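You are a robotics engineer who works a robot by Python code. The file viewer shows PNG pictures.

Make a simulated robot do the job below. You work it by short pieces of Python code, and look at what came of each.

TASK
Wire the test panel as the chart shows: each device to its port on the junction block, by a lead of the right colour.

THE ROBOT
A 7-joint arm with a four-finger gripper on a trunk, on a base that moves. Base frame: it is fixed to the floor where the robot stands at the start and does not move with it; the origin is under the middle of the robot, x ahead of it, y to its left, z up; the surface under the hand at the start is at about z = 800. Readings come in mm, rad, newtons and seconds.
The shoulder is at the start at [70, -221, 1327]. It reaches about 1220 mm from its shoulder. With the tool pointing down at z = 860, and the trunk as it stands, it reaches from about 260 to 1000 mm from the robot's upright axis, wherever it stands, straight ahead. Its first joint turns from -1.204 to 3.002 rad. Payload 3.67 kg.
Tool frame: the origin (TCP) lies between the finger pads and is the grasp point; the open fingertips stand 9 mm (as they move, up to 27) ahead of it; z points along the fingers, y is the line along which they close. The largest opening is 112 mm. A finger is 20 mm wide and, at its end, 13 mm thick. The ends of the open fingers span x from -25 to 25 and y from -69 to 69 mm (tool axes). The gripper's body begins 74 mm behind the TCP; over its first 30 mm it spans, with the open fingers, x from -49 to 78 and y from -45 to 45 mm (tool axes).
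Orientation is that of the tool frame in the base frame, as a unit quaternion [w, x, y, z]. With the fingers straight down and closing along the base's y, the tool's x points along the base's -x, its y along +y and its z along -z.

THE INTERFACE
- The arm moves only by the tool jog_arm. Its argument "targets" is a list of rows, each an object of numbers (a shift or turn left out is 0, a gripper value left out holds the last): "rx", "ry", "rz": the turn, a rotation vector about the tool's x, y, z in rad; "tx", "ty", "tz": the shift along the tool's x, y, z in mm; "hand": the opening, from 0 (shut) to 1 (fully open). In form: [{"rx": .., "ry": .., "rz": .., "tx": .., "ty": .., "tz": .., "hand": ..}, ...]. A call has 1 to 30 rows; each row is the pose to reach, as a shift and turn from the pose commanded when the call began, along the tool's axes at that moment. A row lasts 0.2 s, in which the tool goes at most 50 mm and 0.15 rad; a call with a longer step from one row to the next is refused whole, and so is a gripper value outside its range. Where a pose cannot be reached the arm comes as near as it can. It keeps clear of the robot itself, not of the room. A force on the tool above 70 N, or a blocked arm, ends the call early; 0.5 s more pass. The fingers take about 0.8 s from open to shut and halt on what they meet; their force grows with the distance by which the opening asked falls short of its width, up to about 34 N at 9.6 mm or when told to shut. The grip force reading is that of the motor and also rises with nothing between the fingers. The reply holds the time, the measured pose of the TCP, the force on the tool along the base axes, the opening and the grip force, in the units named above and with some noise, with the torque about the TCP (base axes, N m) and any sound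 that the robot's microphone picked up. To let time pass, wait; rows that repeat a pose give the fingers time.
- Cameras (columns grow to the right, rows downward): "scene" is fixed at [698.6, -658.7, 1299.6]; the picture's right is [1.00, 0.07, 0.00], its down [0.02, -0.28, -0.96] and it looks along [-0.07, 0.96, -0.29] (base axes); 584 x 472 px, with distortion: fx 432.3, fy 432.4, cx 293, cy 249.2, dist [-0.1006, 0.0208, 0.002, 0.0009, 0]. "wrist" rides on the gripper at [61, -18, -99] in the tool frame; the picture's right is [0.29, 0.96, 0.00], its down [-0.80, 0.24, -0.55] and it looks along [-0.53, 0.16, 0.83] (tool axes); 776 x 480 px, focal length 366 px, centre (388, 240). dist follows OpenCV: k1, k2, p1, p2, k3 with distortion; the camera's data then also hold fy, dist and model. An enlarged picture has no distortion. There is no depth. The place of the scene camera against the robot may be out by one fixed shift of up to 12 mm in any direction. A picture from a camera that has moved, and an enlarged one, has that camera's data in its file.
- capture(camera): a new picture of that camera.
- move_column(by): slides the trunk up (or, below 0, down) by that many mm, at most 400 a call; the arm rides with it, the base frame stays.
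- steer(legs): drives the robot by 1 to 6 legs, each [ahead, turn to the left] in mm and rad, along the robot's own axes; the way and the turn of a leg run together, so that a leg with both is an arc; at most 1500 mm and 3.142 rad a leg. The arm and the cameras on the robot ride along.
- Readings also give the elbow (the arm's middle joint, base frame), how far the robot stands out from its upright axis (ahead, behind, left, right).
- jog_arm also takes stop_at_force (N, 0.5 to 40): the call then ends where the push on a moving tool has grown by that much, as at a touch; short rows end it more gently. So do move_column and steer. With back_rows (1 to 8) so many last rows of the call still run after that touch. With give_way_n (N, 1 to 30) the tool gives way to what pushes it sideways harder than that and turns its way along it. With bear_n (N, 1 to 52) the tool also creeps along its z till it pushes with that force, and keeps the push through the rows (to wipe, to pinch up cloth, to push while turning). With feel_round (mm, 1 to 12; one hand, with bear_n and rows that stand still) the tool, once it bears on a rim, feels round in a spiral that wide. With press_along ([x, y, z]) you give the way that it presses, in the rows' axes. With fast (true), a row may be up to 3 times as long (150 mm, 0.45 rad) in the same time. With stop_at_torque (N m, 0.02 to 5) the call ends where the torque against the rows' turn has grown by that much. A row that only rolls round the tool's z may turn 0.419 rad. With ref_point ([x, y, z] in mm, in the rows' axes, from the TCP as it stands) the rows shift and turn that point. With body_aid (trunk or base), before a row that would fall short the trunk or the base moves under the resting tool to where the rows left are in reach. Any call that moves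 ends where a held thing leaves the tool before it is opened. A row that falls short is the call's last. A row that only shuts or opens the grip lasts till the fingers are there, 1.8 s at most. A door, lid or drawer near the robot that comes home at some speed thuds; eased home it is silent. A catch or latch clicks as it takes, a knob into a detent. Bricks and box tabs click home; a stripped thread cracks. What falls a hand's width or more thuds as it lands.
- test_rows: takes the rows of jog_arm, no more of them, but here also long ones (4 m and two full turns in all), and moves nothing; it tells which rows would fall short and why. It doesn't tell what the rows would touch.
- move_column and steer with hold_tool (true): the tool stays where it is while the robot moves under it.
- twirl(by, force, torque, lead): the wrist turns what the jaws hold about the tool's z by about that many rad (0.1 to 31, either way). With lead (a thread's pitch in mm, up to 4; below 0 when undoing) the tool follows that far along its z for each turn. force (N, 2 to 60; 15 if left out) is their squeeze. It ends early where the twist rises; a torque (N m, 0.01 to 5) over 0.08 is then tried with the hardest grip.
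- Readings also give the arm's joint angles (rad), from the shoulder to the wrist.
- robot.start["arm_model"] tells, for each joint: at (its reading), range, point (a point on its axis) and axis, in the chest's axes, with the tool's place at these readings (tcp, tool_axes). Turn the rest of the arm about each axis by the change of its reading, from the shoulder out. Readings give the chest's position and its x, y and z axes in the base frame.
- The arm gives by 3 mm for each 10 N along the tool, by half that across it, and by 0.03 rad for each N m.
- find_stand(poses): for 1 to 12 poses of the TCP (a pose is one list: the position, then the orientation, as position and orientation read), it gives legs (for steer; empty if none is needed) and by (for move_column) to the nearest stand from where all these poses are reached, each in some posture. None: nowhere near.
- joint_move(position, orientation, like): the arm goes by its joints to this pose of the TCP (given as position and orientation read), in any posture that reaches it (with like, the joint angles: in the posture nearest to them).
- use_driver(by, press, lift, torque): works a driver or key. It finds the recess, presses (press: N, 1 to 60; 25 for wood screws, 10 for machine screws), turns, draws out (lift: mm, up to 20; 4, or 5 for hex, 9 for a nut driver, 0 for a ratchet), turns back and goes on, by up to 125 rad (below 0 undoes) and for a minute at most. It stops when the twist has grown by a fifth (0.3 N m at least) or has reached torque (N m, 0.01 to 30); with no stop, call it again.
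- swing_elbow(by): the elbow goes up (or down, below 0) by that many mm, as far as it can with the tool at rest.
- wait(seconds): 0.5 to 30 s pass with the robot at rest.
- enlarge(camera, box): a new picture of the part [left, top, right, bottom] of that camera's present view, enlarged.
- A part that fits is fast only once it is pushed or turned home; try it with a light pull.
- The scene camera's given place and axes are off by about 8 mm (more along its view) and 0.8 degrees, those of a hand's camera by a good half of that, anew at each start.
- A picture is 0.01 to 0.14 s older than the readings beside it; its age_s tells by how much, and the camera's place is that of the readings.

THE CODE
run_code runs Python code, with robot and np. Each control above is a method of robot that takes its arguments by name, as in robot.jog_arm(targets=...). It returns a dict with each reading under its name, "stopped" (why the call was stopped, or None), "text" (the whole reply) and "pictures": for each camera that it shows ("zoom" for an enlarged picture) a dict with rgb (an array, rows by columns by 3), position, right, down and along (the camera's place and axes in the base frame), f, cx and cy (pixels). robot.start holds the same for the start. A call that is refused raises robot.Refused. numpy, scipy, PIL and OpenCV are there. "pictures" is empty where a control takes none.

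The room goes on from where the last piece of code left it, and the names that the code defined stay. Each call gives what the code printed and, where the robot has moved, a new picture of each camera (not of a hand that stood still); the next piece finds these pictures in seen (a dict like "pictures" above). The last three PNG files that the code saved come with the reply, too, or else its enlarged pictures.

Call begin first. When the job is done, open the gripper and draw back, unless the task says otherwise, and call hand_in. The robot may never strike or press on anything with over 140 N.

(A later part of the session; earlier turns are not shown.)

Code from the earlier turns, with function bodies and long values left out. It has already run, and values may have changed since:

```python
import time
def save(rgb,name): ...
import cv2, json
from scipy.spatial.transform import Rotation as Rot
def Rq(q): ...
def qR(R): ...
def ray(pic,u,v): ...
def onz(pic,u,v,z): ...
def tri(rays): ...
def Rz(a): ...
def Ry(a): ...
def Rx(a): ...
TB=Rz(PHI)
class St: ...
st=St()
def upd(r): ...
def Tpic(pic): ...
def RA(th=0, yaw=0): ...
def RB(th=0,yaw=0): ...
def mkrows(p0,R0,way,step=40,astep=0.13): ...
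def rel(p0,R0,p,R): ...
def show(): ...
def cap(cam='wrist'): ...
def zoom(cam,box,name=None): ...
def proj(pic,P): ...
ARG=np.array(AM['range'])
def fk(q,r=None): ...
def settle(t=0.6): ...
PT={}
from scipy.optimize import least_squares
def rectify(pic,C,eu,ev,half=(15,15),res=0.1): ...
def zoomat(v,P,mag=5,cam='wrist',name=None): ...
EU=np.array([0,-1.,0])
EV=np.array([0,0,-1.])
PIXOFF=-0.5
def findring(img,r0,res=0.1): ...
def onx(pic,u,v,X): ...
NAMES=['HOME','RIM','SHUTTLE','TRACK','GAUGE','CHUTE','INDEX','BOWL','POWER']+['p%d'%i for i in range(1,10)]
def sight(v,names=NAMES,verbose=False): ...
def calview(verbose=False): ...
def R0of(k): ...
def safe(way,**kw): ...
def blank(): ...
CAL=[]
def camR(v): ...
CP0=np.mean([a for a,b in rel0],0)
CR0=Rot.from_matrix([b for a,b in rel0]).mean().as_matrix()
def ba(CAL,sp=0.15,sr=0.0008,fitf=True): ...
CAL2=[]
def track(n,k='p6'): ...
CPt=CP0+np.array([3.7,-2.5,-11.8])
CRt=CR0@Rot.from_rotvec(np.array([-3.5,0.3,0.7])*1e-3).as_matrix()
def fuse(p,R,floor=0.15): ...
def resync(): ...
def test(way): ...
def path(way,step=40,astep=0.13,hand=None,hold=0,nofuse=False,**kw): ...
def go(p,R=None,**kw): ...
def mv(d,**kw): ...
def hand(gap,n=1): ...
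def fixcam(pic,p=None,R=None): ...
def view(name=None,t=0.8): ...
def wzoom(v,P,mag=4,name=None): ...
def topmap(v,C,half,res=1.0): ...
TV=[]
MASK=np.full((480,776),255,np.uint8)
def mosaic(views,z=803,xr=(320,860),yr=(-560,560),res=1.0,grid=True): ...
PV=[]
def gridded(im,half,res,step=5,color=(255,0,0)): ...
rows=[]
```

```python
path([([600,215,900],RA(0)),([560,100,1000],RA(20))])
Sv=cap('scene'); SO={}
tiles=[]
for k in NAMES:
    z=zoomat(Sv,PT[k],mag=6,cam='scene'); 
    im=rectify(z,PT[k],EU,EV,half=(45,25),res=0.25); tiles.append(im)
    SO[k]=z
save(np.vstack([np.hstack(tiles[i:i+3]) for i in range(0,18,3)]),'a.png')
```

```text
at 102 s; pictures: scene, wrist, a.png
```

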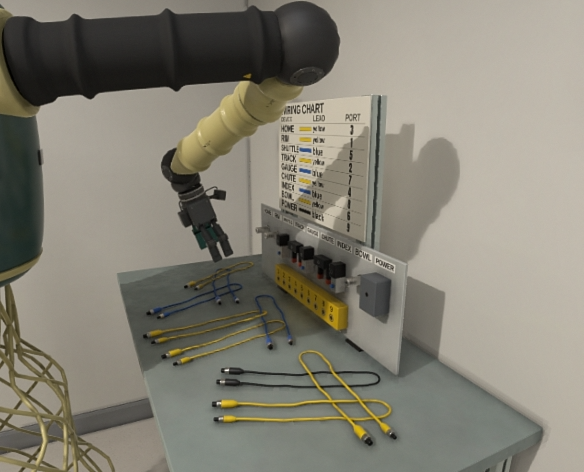

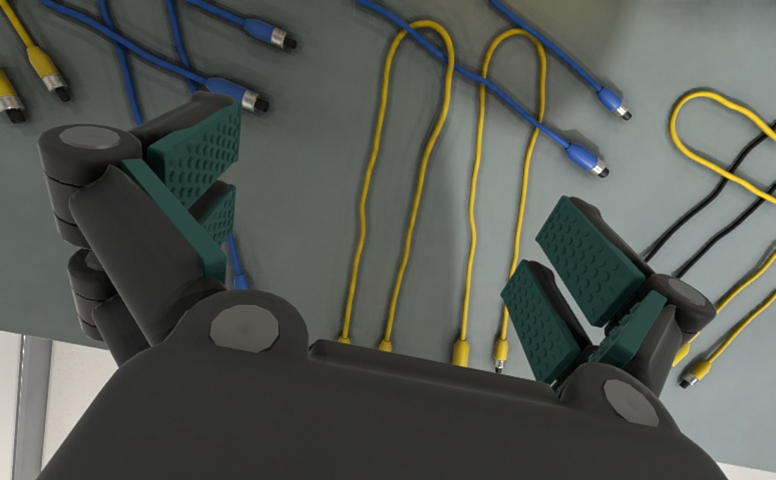

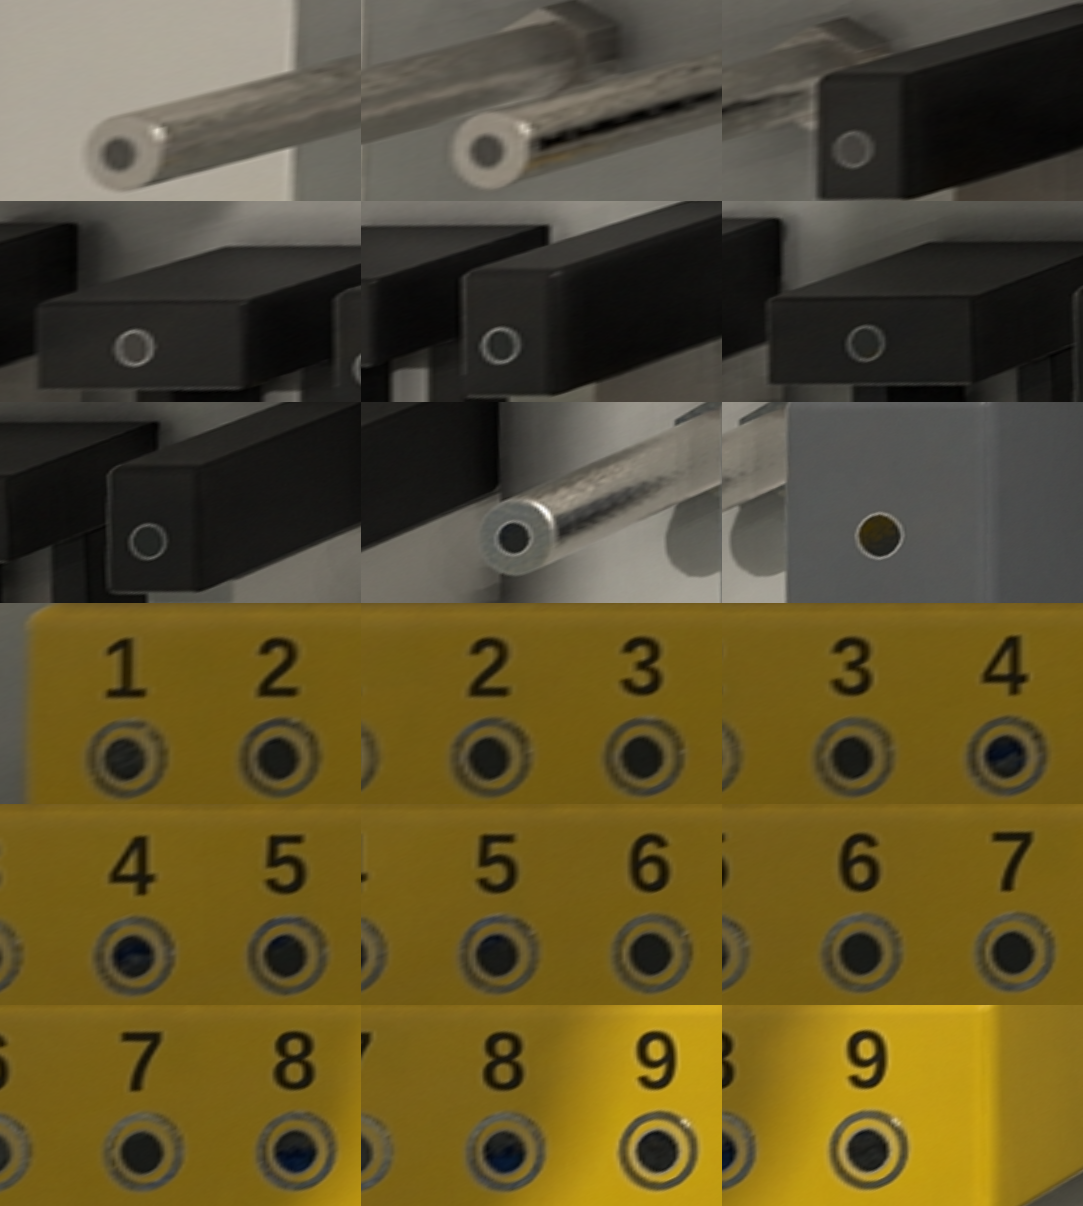

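```python
CAL3=[]
for c,c2 in zip(CAL,CAL2):
    v=dict(c['v']); v['tp']=(c['v']['tp']+c2['v']['tp'])/2
    Rt=Rot.from_matrix([Rot.from_matrix(camR(v)).as_matrix()@CR0.T,v['tR']]).mean().as_matrix(); v['right'],v['down'],v['along']=(Rt@CR0).T
    CAL3.append(dict(v=v,o=c['o']))
dp,dr,s,P=ba(CAL3,sp=0.5,sr=0.001,fitf=False)
CPt=CP0+dp; CRt=CR0@Rot.from_rotvec(dr*1e-3).as_matrix()
so={}
for k in NAMES:
    z=SO[k]; C=PT[k]-12*EU+12*EV; c,r,rms,s=findring(rectify(z,C,EU,EV,half=(12,12)),R0of(k))
    d=C+c[0]*EU+c[1]*EV-z['position']; so[k]=np.array([d@z['right'],d@z['down']])/(d@z['along'])
for i,k in enumerate(NAMES): PT[k]=P[i]
SP0=Sv['position'].copy(); SR0=Rot.from_matrix(camR(Sv)).as_matrix()
def sres(x):
    Rc=SR0@Rot.from_rotvec(x[3:]*1e-3).as_matrix(); out=[]
    for k in NAMES:
        d=Rc.T@(PT[k]-SP0-x[:3]); out+=list((d[:2]/d[2]-so[k])/0.0002)
    return np.r_[out,x[:3]/12,x[3:]/14]
f=least_squares(sres,np.zeros(6),loss='soft_l1'); print(f.x,np.sqrt(np.diag(np.linalg.inv(f.jac.T@f.jac))),f.fun.round(1))
SP=SP0+f.x[:3]; SR=SR0@Rot.from_rotvec(f.x[3:]*1e-3).as_matrix()
def sfix(pic):
    q=dict(pic); q['position']=SP; q['right'],q['down'],q['along']=SR.T; return q
Sv=sfix(Sv)
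def szoom(P,mag=6,name=None): return sfix(zoomat(Sv,P,mag,cam='scene',name=name))
def sview(name=None):
    v=sfix(cap('scene'))
    if name: save(v['rgb'],name)
    return v
print(SP,SR)
```

```text
dp [  3.74  -2.46 -11.74] [0.45 0.38 0.57] dr [-3.44  0.15  0.73] [0.84 0.95 0.94] s 5.227129215425164e-08 0.000999999608378485 rms 0.3875467150709616
HOME [760.79 326.52 974.99] [0.82 0.6  0.55]
RIM [760.38 251.56 975.15] [0.71 0.48 0.5 ]
SHUTTLE [768.11 176.67 975.21] [0.66 0.44 0.48]
TRACK [775.83 101.7  975.26] [0.62 0.41 0.47]
GAUGE [767.58  26.77 975.32] [0.6  0.39 0.47]
CHUTE [775.27 -48.23 975.39] [0.6  0.39 0.48]
INDEX [ 767.05 -123.15  975.46] [0.62 0.41 0.49]
BOWL [ 758.71 -198.01  975.57] [0.65 0.46 0.52]
POWER [ 758.48 -272.96  975.58] [0.71 0.58 0.56]
p1 [770.3  178.49 860.27] [0.66 0.44 0.53]
p2 [770.09 140.5  860.33] [0.63 0.42 0.51]
p3 [769.96 102.54 860.36] [0.62 0.41 0.5 ]
p4 [769.88  64.57 860.4 ] [0.61 0.4  0.5 ]
p5 [769.61  26.62 860.45] [0.64 0.42 0.54]
p6 [769.54 -11.37 860.46] [0.6  0.39 0.51]
p7 [769.27 -49.31 860.52] [0.6  0.4  0.52]
p8 [769.19 -87.28 860.58] [0.61 0.4  0.54]
p9 [ 769.02 -125.23  860.61] [0.62 0.41 0.55]
[[-0.68 -0.4  -0.46  0.2   0.78 -0.45]
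 [ 0.17 -0.22  0.36  0.39 -0.15 -0.48]
 [-0.47 -0.29  0.5  -0.28 -0.04  0.18]
 [-0.43 -0.15  0.09 -0.06 -0.39  0.46]
 [ 0.23  0.53 -0.06  0.1  -0.03  0.21]
 [-0.07 -0.91  0.38 -0.62  0.03 -0.31]
 [ 0.2  -0.02  0.05  0.06 -0.64  0.14]
 [ 0.02  0.21 -0.42  0.05  0.33  0.17]
 [ 1.22  0.35  0.32  0.56  0.21  1.02]
 [ 0.18  0.56 -0.58  0.07 -0.58 -1.08]
 [ 0.37  0.14  0.37  0.15 -0.13  0.47]
 [-0.03  0.49 -0.13 -1.01  0.4   0.59]
 [-0.47 -0.39 -0.49 -0.    0.28 -0.22]]
[-1.08 -2.61 -0.99  8.06  3.71 -2.23] [1.16 0.63 0.86 0.63 0.72 1.  ] [-0.2 -0.2 -0.9 -0.1  7.5 28.8 -0.1 -0.1 -0.2 -0.2  0.3 -0.5  0.3 -0.3 -0.4  0.2  0.   0.2 -0.1  0.1 -0.1 -0.1  0.2 -0.4  0.1  0.2 -0.  -0.1  0.1  0.3 -0.3
  0.3  0.2 -0.1 -0.1 -0.2 -0.1 -0.2 -0.1  0.6  0.3 -0.2]
[ 274.58 -922.36 1298.61] [[ 0.9  -0.12  0.43]
 [-0.44 -0.25  0.86]
 [ 0.   -0.96 -0.28]]
at 102 s; pictures: none, as the robot has not moved
```

```python
Pg=np.array([560,-300,960.])
d=Pg-SP; yaw=np.degrees(np.arctan2(d[1],d[0]))-90; el=np.arctan2(-d[2],np.hypot(d[0],d[1])); print(yaw,np.degrees(el))
Rg=Rz(np.radians(yaw))@Rx(-el)@RA(0)
print(Rg[:,1],d/np.linalg.norm(d))
if safe([(Pg,Rg)],hand=15/112):
    settle(1); show()
    z=szoom(st.cp-st.cR[:,2]*70,2.2)
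    im=rectify(z,st.cp-st.cR[:,2]*70,st.cR[:,0],st.cR[:,2],half=(110,120),res=0.3)
    for x in range(-100,101,25):
        for zz in range(-175,51,25):
            c=(int(x/0.3+110/0.3),int((zz+70+120)/0.3)); cv2.circle(im,c,2 if (x or zz) else 4,(255,0,0),-1)
    save(im,'a.png')
```

```text
-24.636603880553935 26.31446751667528
[-0.37 -0.81  0.44] [ 0.37  0.81 -0.44]
p [ 560.65 -302.33  957.7 ] z [-0.18 -0.4  -0.9 ] x [ 0.91 -0.41  0.  ] F [-0.92 -0.39 -0.7 ] gap 15.3 gf 0.1 q [1.81 0.81 0.82 2.08 1.47 1.45 1.67] t 105.8
at 106 s; pictures: scene, wrist, a.png
```

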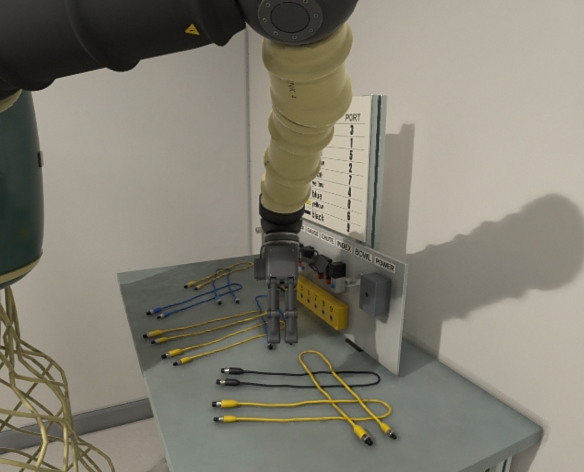

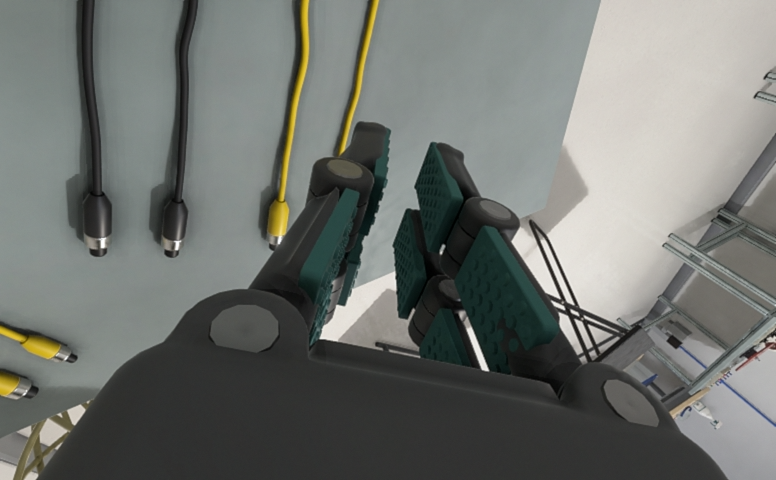

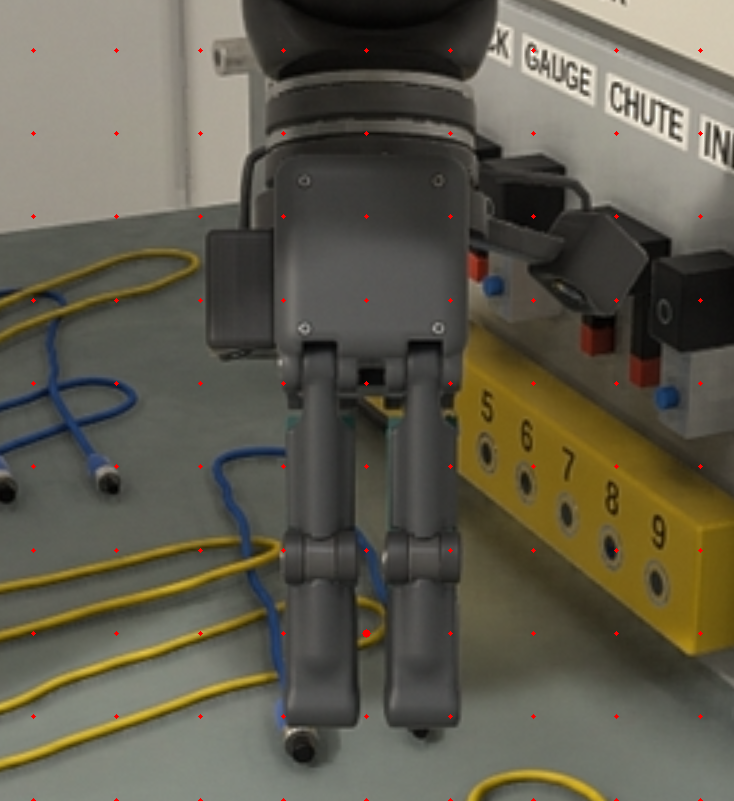

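```python
Rg2=Rg@Rz(np.pi/2)
if safe([(Pg,Rg2)]):
    settle(1); show(); print(st.cp)
    z=szoom(st.cp-st.cR[:,2]*70,2.2)
    sg=np.sign(st.cR[:,1]@SR[:,0])
    im=rectify(z,st.cp-st.cR[:,2]*70,sg*st.cR[:,1],st.cR[:,2],half=(110,120),res=0.3)
    for x in range(-100,101,25):
        for zz in range(-175,51,25):
            c=(int(x/0.3+110/0.3),int((zz+70+120)/0.3)); cv2.circle(im,c,2 if (x or zz) else 4,(255,0,0),-1)
    save(im,'a.png'); print(sg)
```

```text
p [ 560.16 -300.78  958.9 ] z [-0.18 -0.4  -0.9 ] x [-0.37 -0.82  0.44] F [0.58 0.01 0.  ] gap 15.3 gf 0.0 q [ 2.19 -0.14 -0.07  2.09  2.42  0.41  2.76] t 112.2
[ 560.   -300.07  959.84]
-1.0
at 112 s; pictures: scene, wrist, a.png
```

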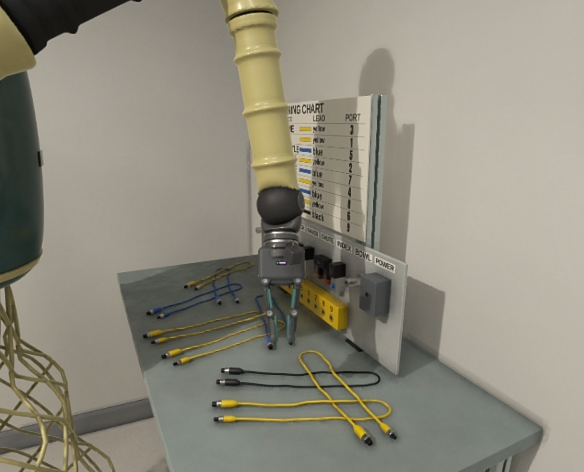

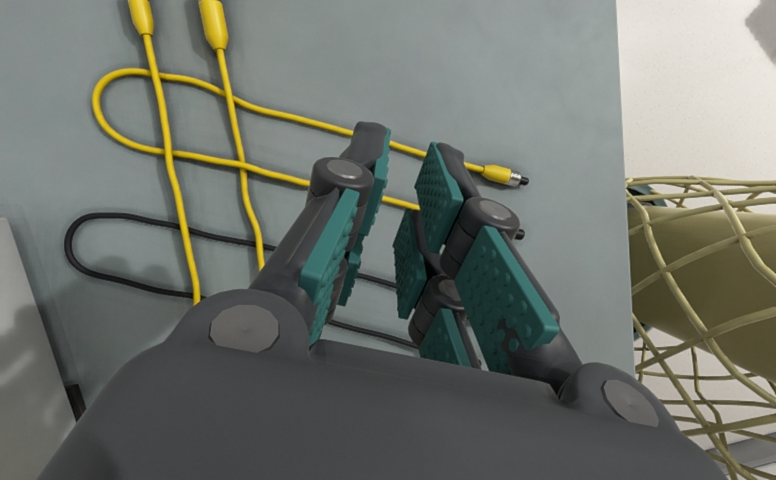

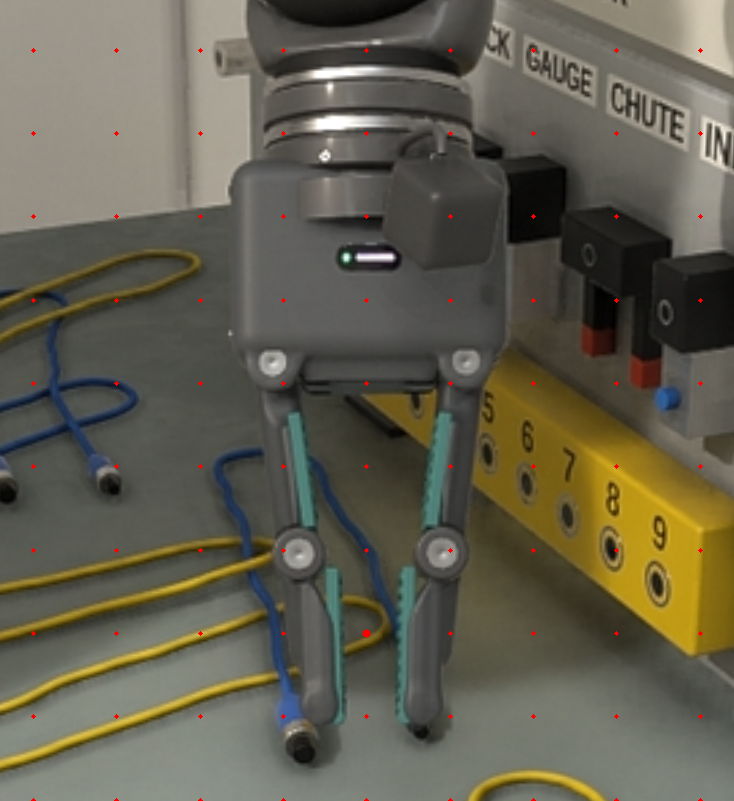

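```python
PL={'L':dict(rn=4.7,ln=8.3,rr=7.6,lr=9.0,rb=7.5,sb=30.5,rt=3.6,sT=39.0),'S':dict(rn=3.4,ln=8.0,rr=6.1,lr=9.0,rb=6.0,sb=23.0,rt=3.4,sT=31.0)}
def projv(pic,P):
    d=np.asarray(P)-pic['position']; z=d@pic['along']
    return np.stack([pic['cx']+pic['f']*(d@pic['right'])/z+PIXOFF,pic['cy']+pic['f']*(d@pic['down'])/z+PIXOFF],-1)
def contour(kind,C,a,eye,front=None,smin=-99,smax=99):
    m=PL[kind]; a=a/np.linalg.norm(a); e=eye-C; w=e-(e@a)*a; D=np.linalg.norm(w); w/=D; u=np.cross(a,w)
    if front is None: front=(e@a)>0
    P=[];T=[];S=[]
    def side(s0,s1,r0,r1,n):
        for t in np.linspace(0,1,n):
            s=s0+(s1-s0)*t; r=r0+(r1-r0)*t
            for sg in (1,-1):
                nrm=sg*u*np.sqrt(1-(r/D)**2)+w*r/D
                P.append(C+s*a+r*nrm); T.append(a*(s1-s0)+nrm*(r1-r0)); S.append(s)
    def arc(s,r,amax,n):
        for t in np.linspace(-amax,amax,n):
            P.append(C+s*a+r*(np.cos(t)*w+np.sin(t)*u)); T.append(-np.sin(t)*w+np.cos(t)*u); S.append(s)
    side(3.5,m['ln']-1.5,m['rn'],m['rn'],4); side(-m['lr']+1,-1.5,m['rr'],m['rr'],6); side(-m['sb']+1,-m['lr']-1,m['rb'],m['rb'],12)
    side(-m['sT']+1,-m['sb']-1,m['rt']+0.45,m['rb']-0.45,5)
    arc(-m['lr'],m['rr'],1.2,14); arc(-0.3,m['rr']-0.3,1.1,12)
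    if front: arc(m['ln']-0.3,-(m['rn']-0.3),1.0,8)
    else: arc(m['ln']-0.3,m['rn']-0.3,1.0,8)
    P,T,S=np.array(P),np.array(T),np.array(S); return P,T/np.linalg.norm(T,axis=1)[:,None],S
def gradimg(pic,sig):
    lab=cv2.cvtColor(np.ascontiguousarray(pic['rgb']).astype(np.uint8),cv2.COLOR_RGB2Lab).astype(np.float32)
    lab[...,0]=np.log(lab[...,0]+15)*45; lab[...,1:]*=1.5
    lab=cv2.GaussianBlur(lab,(0,0),sig)
    return cv2.Sobel(lab,-1,1,0)/8*sig,cv2.Sobel(lab,-1,0,1)/8*sig
def edgeval(G,uv,n):
    sh=uv.shape[:-1]; mx=uv[...,0].reshape(-1,sh[-1]).astype(np.float32); my=uv[...,1].reshape(-1,sh[-1]).astype(np.float32)
    gx=cv2.remap(G[0],mx,my,cv2.INTER_LINEAR).reshape(*sh,3); gy=cv2.remap(G[1],mx,my,cv2.INTER_LINEAR).reshape(*sh,3)
    return np.linalg.norm(gx*n[...,0:1]+gy*n[...,1:2],axis=-1)
def cnorm(pic,P,T):
    uv=projv(pic,P); t=projv(pic,P+T*0.1)-uv; t/=np.linalg.norm(t,axis=-1,keepdims=True)+1e-9
    return uv,np.stack([-t[...,1],t[...,0]],-1)
def fingerhid(P,eye,tp,tR,gap):
    Pl=(P-tp)@tR; el=(eye-tp)@tR; t=np.linspace(0,1,160)[None,:,None]
    d=el-Pl; d=d/np.linalg.norm(d,axis=1,keepdims=True)*160; Q=Pl[:,None]+d[:,None]*t
    x,y,z=np.abs(Q[...,0]),np.abs(Q[...,1]),Q[...,2]; g=gap/2
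    dist=(x>4.3)&(x<26)&(y>g-1.0)&(y<g+14)&(z>-20)&(z<27.5)
    yc=g+13+(30-g-13)*np.clip((-25-z)/57,0,1)
    prox=(x>3.5)&(x<26)&(np.abs(y-yc)<9.5)&(z<=-17)&(z>-85)
    body=(Q[...,0]>-49)&(Q[...,0]<30)&(y<42)&(z<-74)
    return (dist|prox|body).any(1)
def fitplug(kind,pics,posefn,x0,sig,coarse=None,vis=None,iters=(1.5,1.0,0.6,0.4)):
    x0=np.array(x0,float); x=x0.copy(); sig=np.array(sig,float); C,a=posefn(x)
    sc=[p['f']/((C-p['position'])@p['along']) for p in pics]
    fr=[(p['position']-C)@a>0 for p in pics]
    def getv(j,P,S): return np.ones(len(P),bool) if vis is None else vis(j,P,S)
    if coarse is not None:
        Gs=[gradimg(p,max(1,0.5*s)) for p,s in zip(pics,sc)]; best=-1
        Vs=[]
        for j,p in enumerate(pics):
            P,T,S=contour(kind,C,a,p['position'],fr[j]); Vs.append(getv(j,P,S))
        u=np.cross(a,[0.1,0.2,1]); u/=np.linalg.norm(u); B0=np.c_[a,u,np.cross(a,u)]
        loc=[]
        for j,p in enumerate(pics):
            P,T,S=contour(kind,C,a,p['position'],fr[j]); loc.append(((P[Vs[j]]-C)@B0,T[Vs[j]]@B0))
        for dx in coarse:
            C1,a1=posefn(x0+dx); u1=u-(u@a1)*a1; u1/=np.linalg.norm(u1); B=np.c_[a1,u1,np.cross(a1,u1)]; s=0
            for j,p in enumerate(pics):
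                if len(loc[j][0])==0: continue
                uv,n=cnorm(p,C1+loc[j][0]@B.T,loc[j][1]@B.T); s+=np.sqrt(edgeval(Gs[j],uv[None],n[None])).sum()
            if s>best: best=s; x=x0+dx
    Gs=[gradimg(p,max(1,0.18*s)) for p,s in zip(pics,sc)]
    for rng in iters:
        C,a=posefn(x); data=[]
        for j,p in enumerate(pics):
            P,T,S=contour(kind,C,a,p['position'],fr[j]); V=getv(j,P,S); uv,n=cnorm(p,P,T)
            ts=np.linspace(-1,1,41)*max(rng*sc[j],1.5); ev=edgeval(Gs[j],uv[:,None]+n[:,None]*ts[None,:,None],np.repeat(n[:,None],41,1))
            i=(ev*np.exp(-0.5*np.linspace(-1,1,41)**2)).argmax(1); mg=ev[np.arange(len(i)),i]
            w=V*np.clip(mg/3,0,1)*((i>0)&(i<40)); data.append((uv+n*ts[i][:,None],n,w,max(0.25*sc[j],1.0)))
        def res(x):
            C,a=posefn(x); out=[(x-x0)/sig]
            for j,p in enumerate(pics):
                P,T,S=contour(kind,C,a,p['position'],fr[j]); tg,n,w,s=data[j]
                out.append(((projv(p,P)-tg)*n).sum(1)*w/s)
            return np.concatenate(out)
        f=least_squares(res,x,loss='soft_l1',diff_step=None,max_nfev=12); x=f.x
    C,a=posefn(x); ims=[]
    for j,p in enumerate(pics):
        P,T,S=contour(kind,C,a,p['position'],fr[j]); V=getv(j,P,S); im=np.ascontiguousarray(p['rgb']).astype(np.uint8).copy()
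        im=np.clip(255*(im/255.)**0.75,0,255).astype(np.uint8)
        uv=projv(p,P); c=projv(p,C-8*a); h=int(32*sc[j]); k=480/(2*h)
        M=np.array([[k,0,240-k*c[0]],[0,k,240-k*c[1]]]); im=cv2.warpAffine(im,M,(480,480),flags=cv2.INTER_CUBIC)
        for q,v in zip(uv@M[:,:2].T+M[:,2],V):
            if v: cv2.circle(im,(int(round(q[0])),int(round(q[1]))),1,(255,0,0),-1)
        ims.append(im)
    sd=np.sqrt(np.diag(np.linalg.inv(f.jac.T@f.jac)))
    return x,C,a,ims,sd
ZT=800.0
import itertools
def dirv(yaw,pitch=0):
    y,p=np.radians(yaw),np.radians(pitch); return np.array([np.cos(y)*np.cos(p),np.sin(y)*np.cos(p),np.sin(p)])
def fittable(kind,pics,xy,yaw,span=6,aspan=10,zsig=0.01,psig=0.01,vis=None,z=None,pitch=0):
    z=ZT+PL[kind]['rr'] if z is None else z
    pf=lambda x:(np.array([x[0],x[1],x[3]]),dirv(x[2],x[4]))
    co=[np.array([a,b,c,0,0]) for a in np.arange(-span,span+.1,1) for b in np.arange(-span,span+.1,1) for c in np.arange(-aspan,aspan+.1,3.33)]
    return fitplug(kind,pics,pf,[xy[0],xy[1],yaw,z,pitch],[20,20,30,zsig,psig],coarse=co,vis=vis)
t0=time.time(); ims=[]
for kind,i,xy in (('L',0,(593,199)),('S',1,(644,187))):
    pics=[fixcam(zs[i],v['tp'],v['tR']) for v,zs in PV]
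    x,C,a,im,sd=fittable(kind,pics,xy,-95,zsig=3,psig=3); print(x,sd); ims.append(np.hstack(im))
save(np.vstack(ims),'a.png'); print(time.time()-t0)
```

```text
[592.48 199.39 -95.35 806.31   2.04] [0.1  0.05 0.24 0.18 0.44]
[643.79 187.85 -94.65 805.43   0.96] [0.06 0.05 0.2  0.16 0.51]
4.683340549468994
at 112 s; pictures: a.png
```

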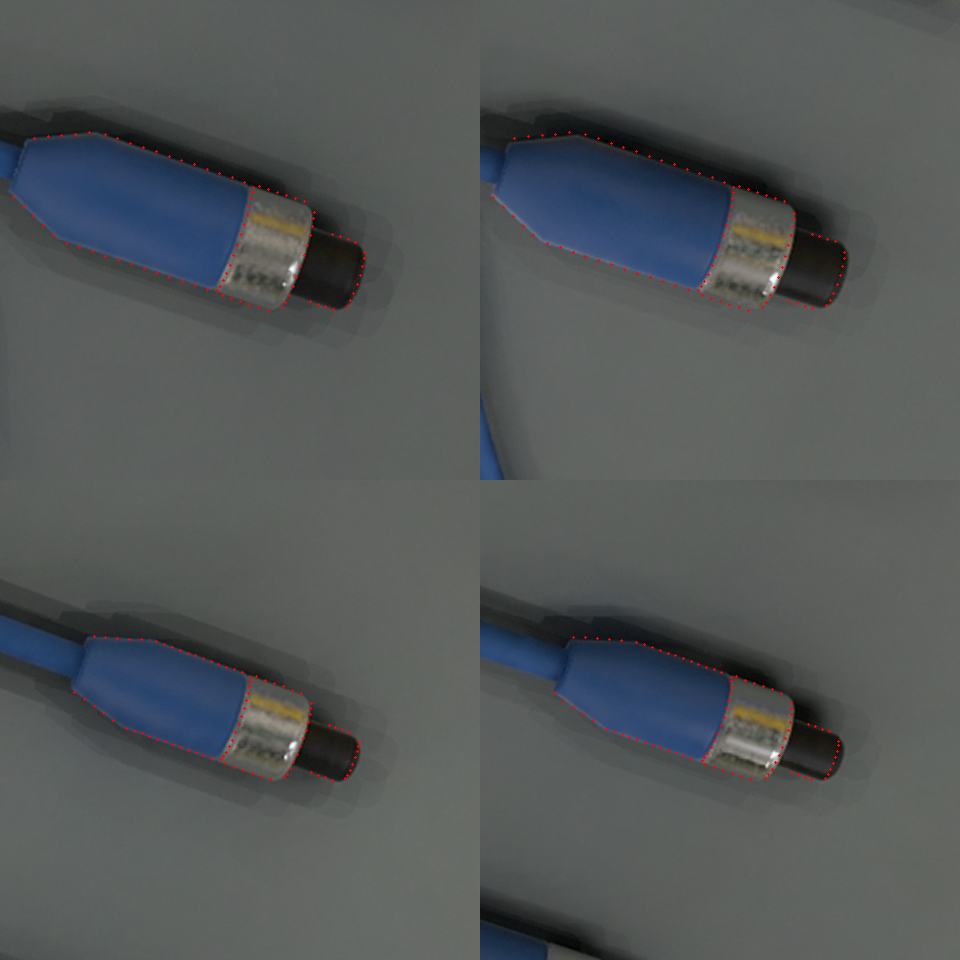

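```python
ZT=799.3
def boxpts(x0,x1,y0,y1,z0,z1): return [[x,y,z] for x in (x0,x1) for y in (y0,(y0+y1)/2,y1) for z in (z0,z1)]
def handpts(gap):
    g=gap/2; zt=26.7 if gap<60 else 26.7
    P=boxpts(-25,25,-g-13,g+13,-20,zt)+boxpts(-25.5,25.5,-g-22,g+22,-33,-17)
    nf=len(P)
    P+=boxpts(-30,31,-44,44,-145,-74)+boxpts(-49,-28,-30,30,-123,-81)+boxpts(48,86,-42,2,-130,-92)
    for z,r in ((-150,34),(-180,42),(-221,52),(-260,45)): P+=[[r*np.cos(t),r*np.sin(t),z] for t in np.linspace(0,6.283,12,endpoint=False)]
    return np.array(P,float),nf
ENV=[((750,1000),(-320,-225),(930,1025)),((757,1000),(-215,-180),(960,990)),((759,1000),(235,345),(960,990)),((766,1000),(-140,192),(915,1002)),((768.5,1000),(-153,206),(838,900)),((800,1000),(-380,390),(790,1045)),((805,1000),(-200,260),(790,1320))]
ENV[0]=((757.5,1000),(-305,-240),(930,1025))
def clearance(p,R,gap=None):
    P,nf=handpts(st.gap if gap is None else gap); W=P@R.T+p; d=W[:,2]-ZT
    for b in ENV:
        lo=np.array([x[0] for x in b]);hi=np.array([x[1] for x in b]); q=np.maximum(lo-W,W-hi)
        d=np.minimum(d,np.linalg.norm(np.maximum(q,0),axis=1)+np.minimum(q.max(1),0))
    return d[:nf].min(),d[nf:].min()
def wayclear(way,gap=None):
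    c=np.array([clearance(p,R,gap) for p,R in mkrows(st.cp,st.cR,way,5,0.03)]); return c.min(0)
def safe(way,fmin=5,bmin=10,gap=None,**kw):
    if gap is not None: kw['hand']=gap/112
    c=wayclear(way,None if gap is None else max(gap,st.gap))
    if c[0]<fmin or c[1]<bmin: print('TOO CLOSE',c); return False
    t=test(way)
    if 'every row is in reach' not in t['text']:
        print('NOT REACHABLE',t['text']); return False
    r=path(way,**kw); return not r['stopped']
TH=70; CB=20.5
def graspL(C,yaw,h0=1.0,th=None,c=None):
    R=RA(TH if th is None else th,yaw); a=dirv(yaw); corner=np.array([C[0],C[1],ZT+h0])-(CB if c is None else c)*a
    return corner+R@np.array([25,0,-26.7]),R
def insL(k,back=0):
    R=RA(TH,0.45); a=dirv(0.25); corner=PT[k]-(CB+back)*a-np.array([0,0,6.6]); return corner+R@np.array([25,0,-26.7]),R
p,R=graspL([623,-106],-105); pi,Ri=insL('p8')
print(p,clearance(p,R,30),pi,clearance(pi,Ri,15))
way=[([600,-150,1000],RA(20,-100)),(p+[0,0,70],RA(45,-105)),(p,R),(p+[0,0,100],R),(pi+[-60,0,40],Ri),(pi,Ri)]
print(test(way)['text'])
```

```text
[632.59 -70.22 832.92] (np.float64(1.0), np.float64(15.282946537312796)) [732.15 -87.5  886.61] (np.float64(2.72840416618699), np.float64(68.96492344006333))
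would fall short: row 5, 6 (row 5: joint 2, 7 at its end (1 is at the shoulder); short by 8.0 mm and 0.401 rad; another posture of the arm reaches the last pose; with body_aid the robot looks for a place from which the rows are in reach)
at 112 s; pictures: scene, wrist
```

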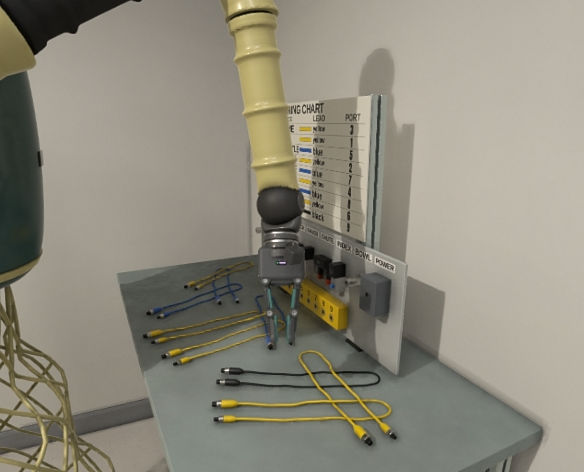

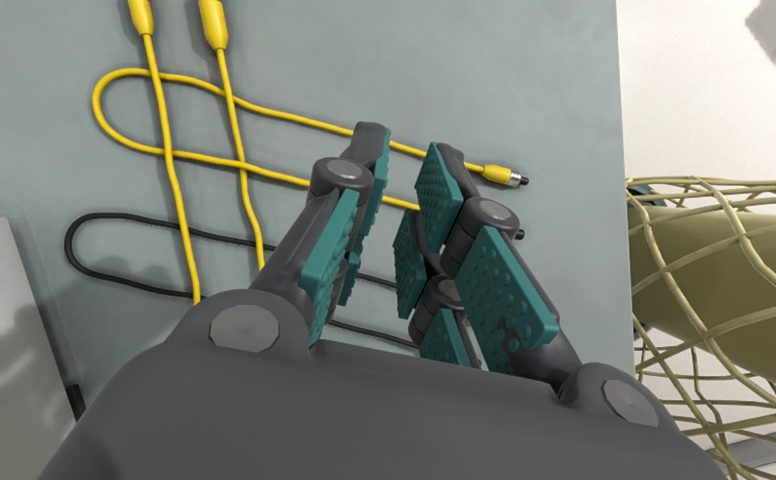

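```python
def ik(p,R,q0,dz=0,w=1.0):
    mid=ARG.mean(1); hr=(ARG[:,1]-ARG[:,0])/2
    def res(q):
        pf,Rf,_=fk(q); return np.r_[(pf+[0,0,dz]-p),Rot.from_matrix(Rf@R.T).as_rotvec()*300,w*((q-mid)/hr)**3]
    f=least_squares(res,np.clip(q0,ARG[:,0]+.03,ARG[:,1]-.03),bounds=(ARG[:,0]+.02,ARG[:,1]-.02),max_nfev=80)
    return f.x,np.linalg.norm(f.fun[:6]),np.minimum(f.x-ARG[:,0],ARG[:,1]-f.x).min()
LP={'L1':((532,371),-148),'L2':((592.5,199.4),-95),'L3':((397,211),-158),'L4':((370,74),180),'L5':((388,-39),-168),'L6':((623,-106),-105),'L7':((497,-163),155),'L8':((447,-260),160),'L9':((642,-464),-90)}
print(st.r['trunk travel left (down, up)'])
qf=np.array([1.8,0.6,0.8,2.0,-1.5,-1.5,-0.6]); qp=np.array([1.8,0.3,0.6,2.1,0.8,1.5,2.4])
for k,(C,y) in LP.items():
    p,R=graspL(C,y)
    for q0 in (qf,qp):
        q,e,m=ik(p,R,q0); print(k,q,round(e,1),round(m,2),fk(q)[2][3],end=' | ')
    print()
for k in ('p1','p5','p9'):
    p,R=insL(k)
    for q0 in (qf,qp):
        q,e,m=ik(p,R,q0); print(k,q,round(e,1),round(m,2),fk(q)[2][3],end=' | ')
    print()
```

```text
[-809.0, 31.0]
L1 [ 1.12 -0.38  1.31  0.69 -1.08 -1.99  0.71] 106.0 0.02 [ 488.01    5.27 1146.17] | L1 [ 1.18 -0.38  1.04  0.55  2.16  1.99  2.98] 242.5 0.02 [ 499.27    1.71 1165.55] | 
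L2 [ 1.33 -0.38  0.88  1.03 -1.5  -1.99 -0.03] 69.6 0.02 [ 523.14   -1.3  1225.19] | L2 [ 1.31 -0.38  0.89  0.99  1.6   1.99  2.98] 76.5 0.02 [ 520.61   -1.12 1217.27] | 
L3 [ 1.24 -0.2   0.99  1.12 -0.68 -1.76  0.83] 0.0 0.2 [ 540.03  -86.46 1178.98] | L3 [ 1.43 -0.38  0.46  1.05  2.84  1.68  2.98] 200.5 0.02 [ 537.95  -12.5  1263.06] | 
L4 [ 1.37  0.16  0.86  1.55 -0.52 -1.35  0.87] 0.0 0.56 [ 573.05 -277.8  1234.55] | L4 [ 1.51 -0.06  0.46  1.44  2.84  1.38  2.98] 228.6 0.02 [ 585.43 -175.23 1294.63] | 
L5 [ 1.49  0.15  0.66  1.59 -0.54 -1.43  0.64] 0.0 0.55 [ 584.1  -276.71 1291.4 ] | L5 [ 1.62 -0.12  0.27  1.53  2.84  1.38  2.98] 156.0 0.02 [ 586.53 -148.93 1349.95] | 
L6 [ 1.54 -0.18  0.49  1.3  -1.2  -1.77 -0.02] 0.0 0.22 [ 577.03 -108.82 1311.57] | L6 [ 1.61 -0.38  0.21  1.29  2.22  1.57  2.98] 6.8 0.02 [ 551.15  -20.48 1344.04] | 
L7 [ 1.58  0.43  0.46  1.47 -0.14 -1.36  0.47] 0.0 0.64 [ 551.07 -421.14 1332.43] | L7 [1.53 0.4  0.4  1.35 2.84 1.5  2.98] 198.1 0.02 [ 553.18 -410.73 1307.61] | 
L8 [ 1.63  0.49  0.32  1.55 -0.23 -1.36  0.34] 0.0 0.64 [ 536.28 -455.21 1355.23] | L8 [1.62 0.44 0.22 1.49 2.84 1.42 2.98] 146.2 0.02 [ 544.78 -437.25 1350.27] | 
L9 [ 1.69  0.1   0.1   1.66 -1.64 -1.33 -0.04] 0.0 0.5 [ 589.12 -267.14 1384.68] | L9 [1.54 0.5  0.58 1.66 1.1  1.78 2.98] 0.0 0.02 [ 534.67 -453.98 1314.87] | 
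p1 [ 1.62 -0.2   0.62  1.68 -2.76 -1.46 -0.59] 0.0 0.1 [ 576.39  -96.09 1355.41] | p1 [ 1.06  0.19  1.32  1.68 -0.2   1.53  1.82] 0.0 0.48 [ 518.03 -284.35 1101.02] | 
p5 [ 1.74 -0.14  0.39  1.87 -2.84 -1.43 -0.32] 0.0 0.02 [ 581.84 -134.95 1412.69] | p5 [ 1.34  0.36  0.97  1.87 -0.1   1.5   2.14] 0.0 0.51 [ 550.67 -375.36 1228.84] | 
p9 [ 1.8  -0.38 -0.08  1.98 -2.84 -1.36  0.21] 7.7 0.02 [ 549.9   -30.08 1433.  ] | p9 [ 1.5   0.55  0.74  1.98 -0.2   1.4   2.3 ] 0.0 0.53 [ 523.72 -471.29 1299.12] |
at 112 s; pictures: none, as the robot has not moved
```

```python
def jmove(p,R,like):
    r=upd(robot.joint_move(position=[float(x) for x in TB@np.array(p,float)],orientation=qR(TB@R),like=[float(x) for x in like]))
    if r['stopped']: print('STOPPED',r['stopped']); resync()
    else: st.cp=np.array(p,float); st.cR=R.copy(); st.n=5
    return r
def mforce(t=0.5):
    r=settle(t); return TB.T@np.array(r['mean force'],float)
go([540,-250,1050],Rg2)
q,e,m=ik(np.array([540,-200,1050.]),RB(0,-110),[1.8,0.6,0.9,2.1,1.5,1.2,0.3]); print(q,e,m,fk(q)[2][3],st.q)
t=test([([540,-200,1050],RB(0,-110))]); print(t['text'])
```

```text
[2.   0.88 0.85 2.29 1.53 1.11 0.1 ] 0.0024904494904773415 0.2185438141154612 [ 398.96 -607.52 1485.76] [ 2.39 -0.15  0.05  2.19  2.5   0.54  2.74]
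would fall short: row 1, 2, 3 (row 1: joint 5, 7 at its end (1 is at the shoulder); short by 8.0 mm and 0.384 rad; another posture of the arm reaches the last pose; with body_aid the robot looks for a place from which the rows are in reach)
at 114 s; pictures: scene, wrist
```

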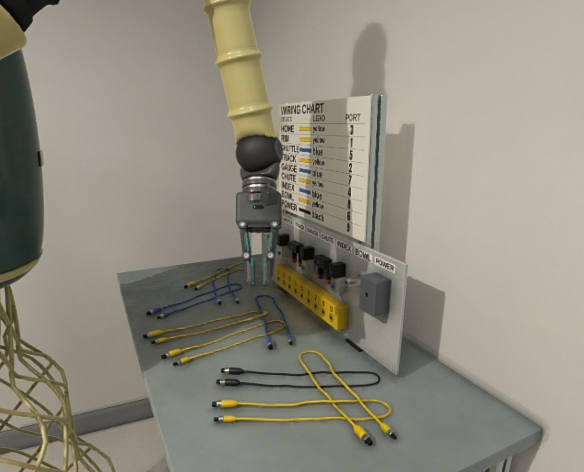

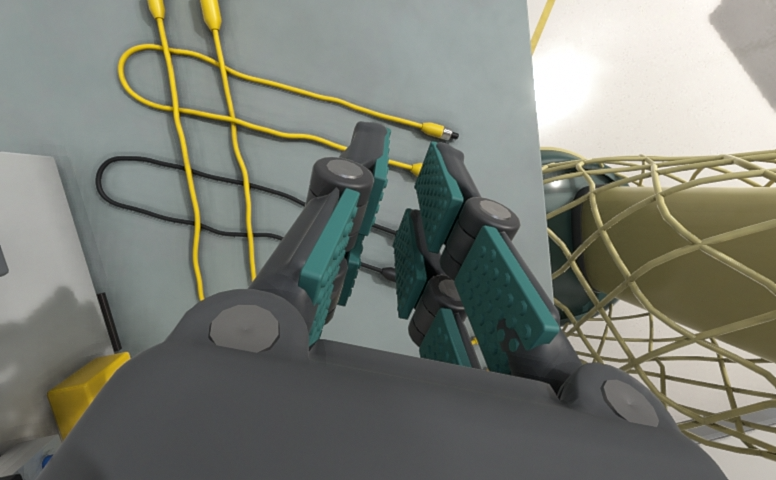

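```python
ok=safe([([540,-220,1030],RB(0,-200)),([540,-100,950],RB(0,-110))],gap=26); show()
def touchdown(zmin,step=0.5,thr=2.5):
    F0=mforce(0.6); log=[]
    while st.cp[2]>zmin:
        mv([0,0,-step],nofuse=True); F=mforce(0.5)-F0; log.append((round(st.cp[2],1),round(st.p[2],1),round(F[2],1)))
        if F[2]>thr: break
    return log
if ok and safe([([530,-115,850],RB(0,-110))]):
    v=view('a.png')
    go([530,-115,829.5],step=10); show()
    print(touchdown(823))
    mv([0,0,40],step=20)
```

```text
NOT REACHABLE would fall short: row 4 (row 4: joint 5, 7 at its end (1 is at the shoulder); short by 35.0 mm and 2.635 rad; another posture of the arm reaches the last pose; with body_aid the robot looks for a place from which the rows are in reach)
p [ 540.71 -250.06 1051.6 ] z [-0.18 -0.4  -0.9 ] x [-0.37 -0.82  0.44] F [0.32 0.16 0.  ] gap 15.3 gf 0.0 q [ 2.39 -0.15  0.05  2.19  2.5   0.54  2.74] t 113.8
at 114 s; pictures: scene, wrist
```

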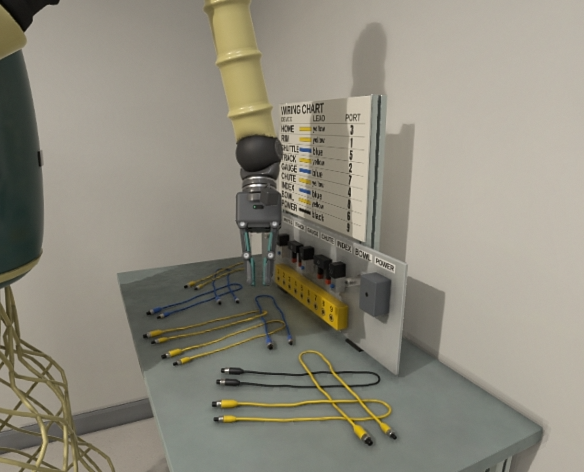

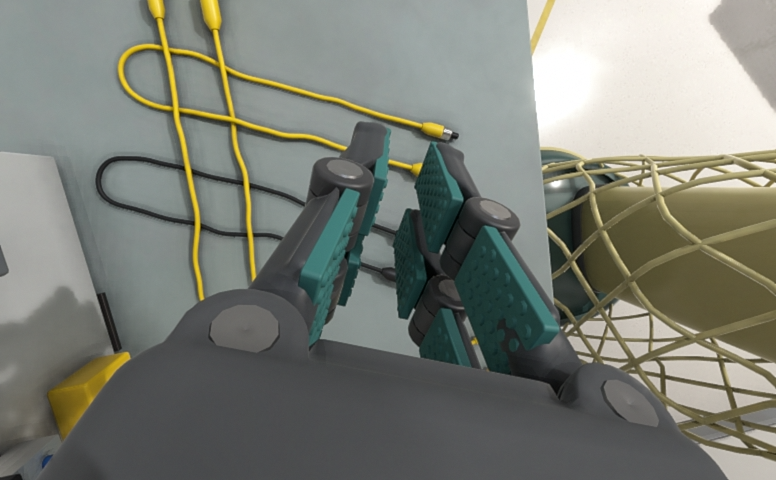

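```python
def rels(p0,R0,rows):
    out=[];prev=np.zeros(3)
    for p,R in rows:
        t=R0.T@(p-p0); w=Rot.from_matrix(R0.T@R).as_rotvec(); n=np.linalg.norm(w)
        if n>1e-6:
            w2=w*(n-2*np.pi)/n
            if np.linalg.norm(w2-prev)<np.linalg.norm(w-prev): w=w2
        prev=w; out.append(dict(tx=float(t[0]),ty=float(t[1]),tz=float(t[2]),rx=float(w[0]),ry=float(w[1]),rz=float(w[2])))
    return out
def test(way):
    for a in (0.3,0.5,0.8,1.5):
        rows=mkrows(st.cp,st.cR,way,step=1e4,astep=a)
        if len(rows)<=30: break
    return robot.test_rows(targets=rels(st.cp,st.cR,rows))
def path(way,step=40,astep=0.13,hand=None,hold=0,nofuse=False,**kw):
    rows=mkrows(st.cp,st.cR,way,step,astep); rows+= [rows[-1]]*hold
    while rows:
        n=len(rows); k=n if n<=30 else min(30,(n+1)//2 if n<=50 else 25)
        ang=[np.linalg.norm(Rot.from_matrix(st.cR.T@R).as_rotvec()) for p,R in rows[:k]]
        if max(ang)>2.3: k=next(i for i,a in enumerate(ang) if a>1.7)
        ch,rows=rows[:k],rows[k:]
        tg=rels(st.cp,st.cR,ch)
        if hand is not None:
            for t in tg: t['hand']=float(hand)
        r=upd(robot.jog_arm(targets=tg,**kw))
        st.cp,st.cR=ch[-1][0].copy(),Rot.from_matrix(ch[-1][1]).as_matrix()
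        if r['stopped']:
            print('STOPPED',r['stopped']); resync(); return r
        if any(k in kw for k in ('bear_n','give_way_n')): resync(); continue
        e=np.linalg.norm(st.p-st.cp); ea=np.linalg.norm(Rot.from_matrix(st.R@st.cR.T).as_rotvec())
        if (e>8 or ea>0.05) and not nofuse:
            print('SHORT',e,ea,r['text']); resync(); r['stopped']='short'; return r
    if not nofuse and np.linalg.norm(st.F)<2.5: fuse(st.p,st.R)
    return r
ok=safe([([540,-220,1030],RB(0,-200)),([540,-100,950],RB(0,-110))],gap=26); show()
if ok and safe([([530,-125,850],RB(0,-110))]):
    v=view('a.png'); t0=time.time()
    go([530,-125,829.5],step=10); show()
    print(touchdown(823),time.time()-t0)
    mv([0,0,40],step=20)
```

```text
p [ 541.32 -100.41  949.5 ] z [ 0.  0. -1.] x [0.34 0.94 0.  ] F [-0.54 -0.73  0.2 ] gap 26.1 gf 0.0 q [2.14 0.17 0.39 2.2  1.56 0.42 0.44] t 120.1
p [ 528.89 -124.53  828.2 ] z [-0.  0. -1.] x [0.34 0.94 0.  ] F [-0.06 -0.31  0.3 ] gap 26.1 gf 0.0 q [1.9  0.2  0.35 2.1  1.17 0.43 0.72] t 122.8
[(np.float64(828.8), np.float64(828.3), np.float64(-0.2)), (np.float64(828.3), np.float64(829.6), np.float64(0.1)), (np.float64(827.8), np.float64(829.4), np.float64(-0.0)), (np.float64(827.3), np.float64(826.5), np.float64(0.0)), (np.float64(826.8), np.float64(826.5), np.float64(-0.2)), (np.float64(826.3), np.float64(826.1), np.float64(2.8))] 7.438431978225708
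at 130 s; pictures: scene, wrist, a.png
```

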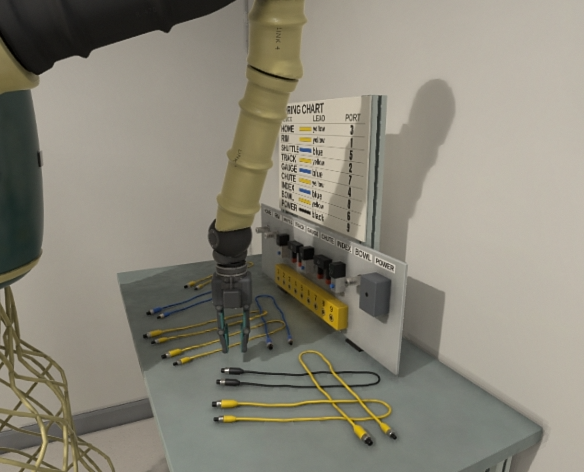

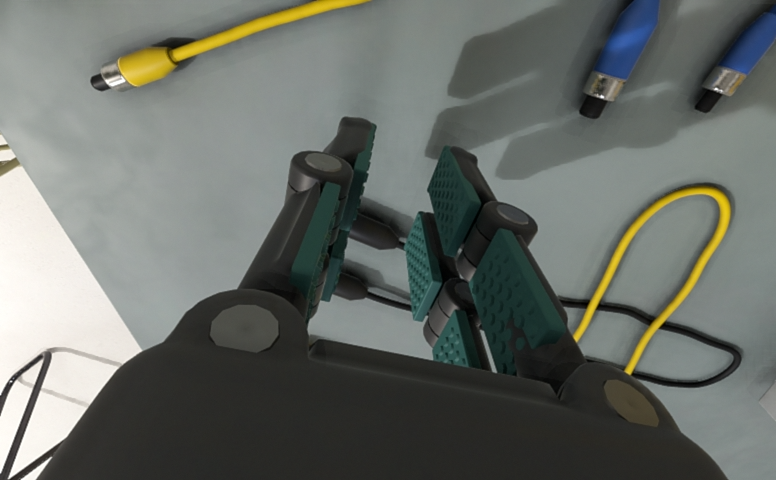

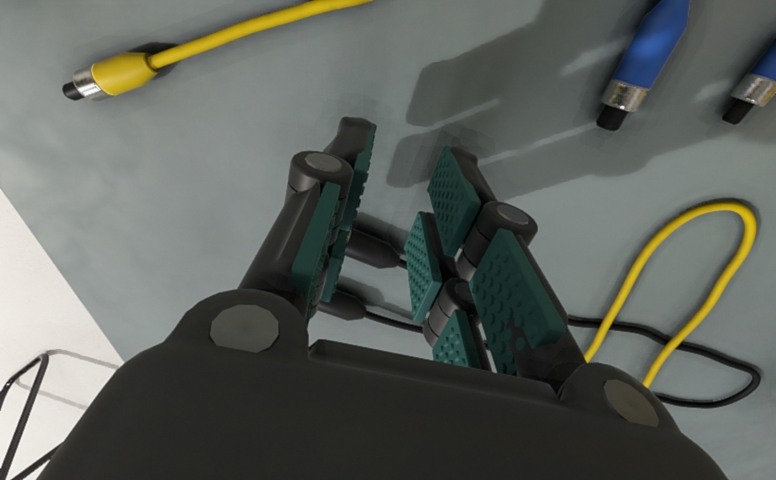

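```python
ZT=799.6
SV=29.0
def graspV(C,yaw,h0=1.2,typ='B',s=None):
    R=RB(0,yaw) if typ=='B' else RA(0,yaw)
    return np.array([C[0],C[1],ZT+27+h0])-(SV if s is None else s)*dirv(yaw),R
def locate(kind,xy,yaw,span=6,aspan=10,scene=False,**kw):
    v=view(); C0=np.array([xy[0],xy[1],ZT+7])-12*dirv(yaw)
    dist=np.linalg.norm(C0-v['position']); z=wzoom(v,C0,mag=float(np.clip(dist/65,2,5))); pics=[z]
    if scene: pics.append(szoom(C0))
    vis=lambda j,P,S: ~fingerhid(P,pics[j]['position'],st.cp,st.cR,st.gap)
    x,C,a,ims,sd=fittable(kind,pics,xy,yaw,span,aspan,vis=vis,**kw); save(np.hstack(ims),'a.png'); print('plug',x,'sd',sd)
    st.lastv=v
    return C,x[2]
p,R=graspV((677,-106),-108); print(p,clearance(p,R,26),clearance(p+[0,0,70],R,70))
if safe([([560,-110,900],R),(p+[-10,0,70],R)],gap=70): C,yaw=locate('S',(677,-106),-108)
```

```text
[685.96 -78.42 827.8 ] (np.float64(1.5), np.float64(28.612493620516375)) (np.float64(17.94835237774157), np.float64(28.612493620516375))
plug [ 675.69 -102.68 -110.58  805.7     0.  ] sd [0.06 0.06 0.23 0.01 0.01]
at 132 s; pictures: scene, wrist, a.png
```

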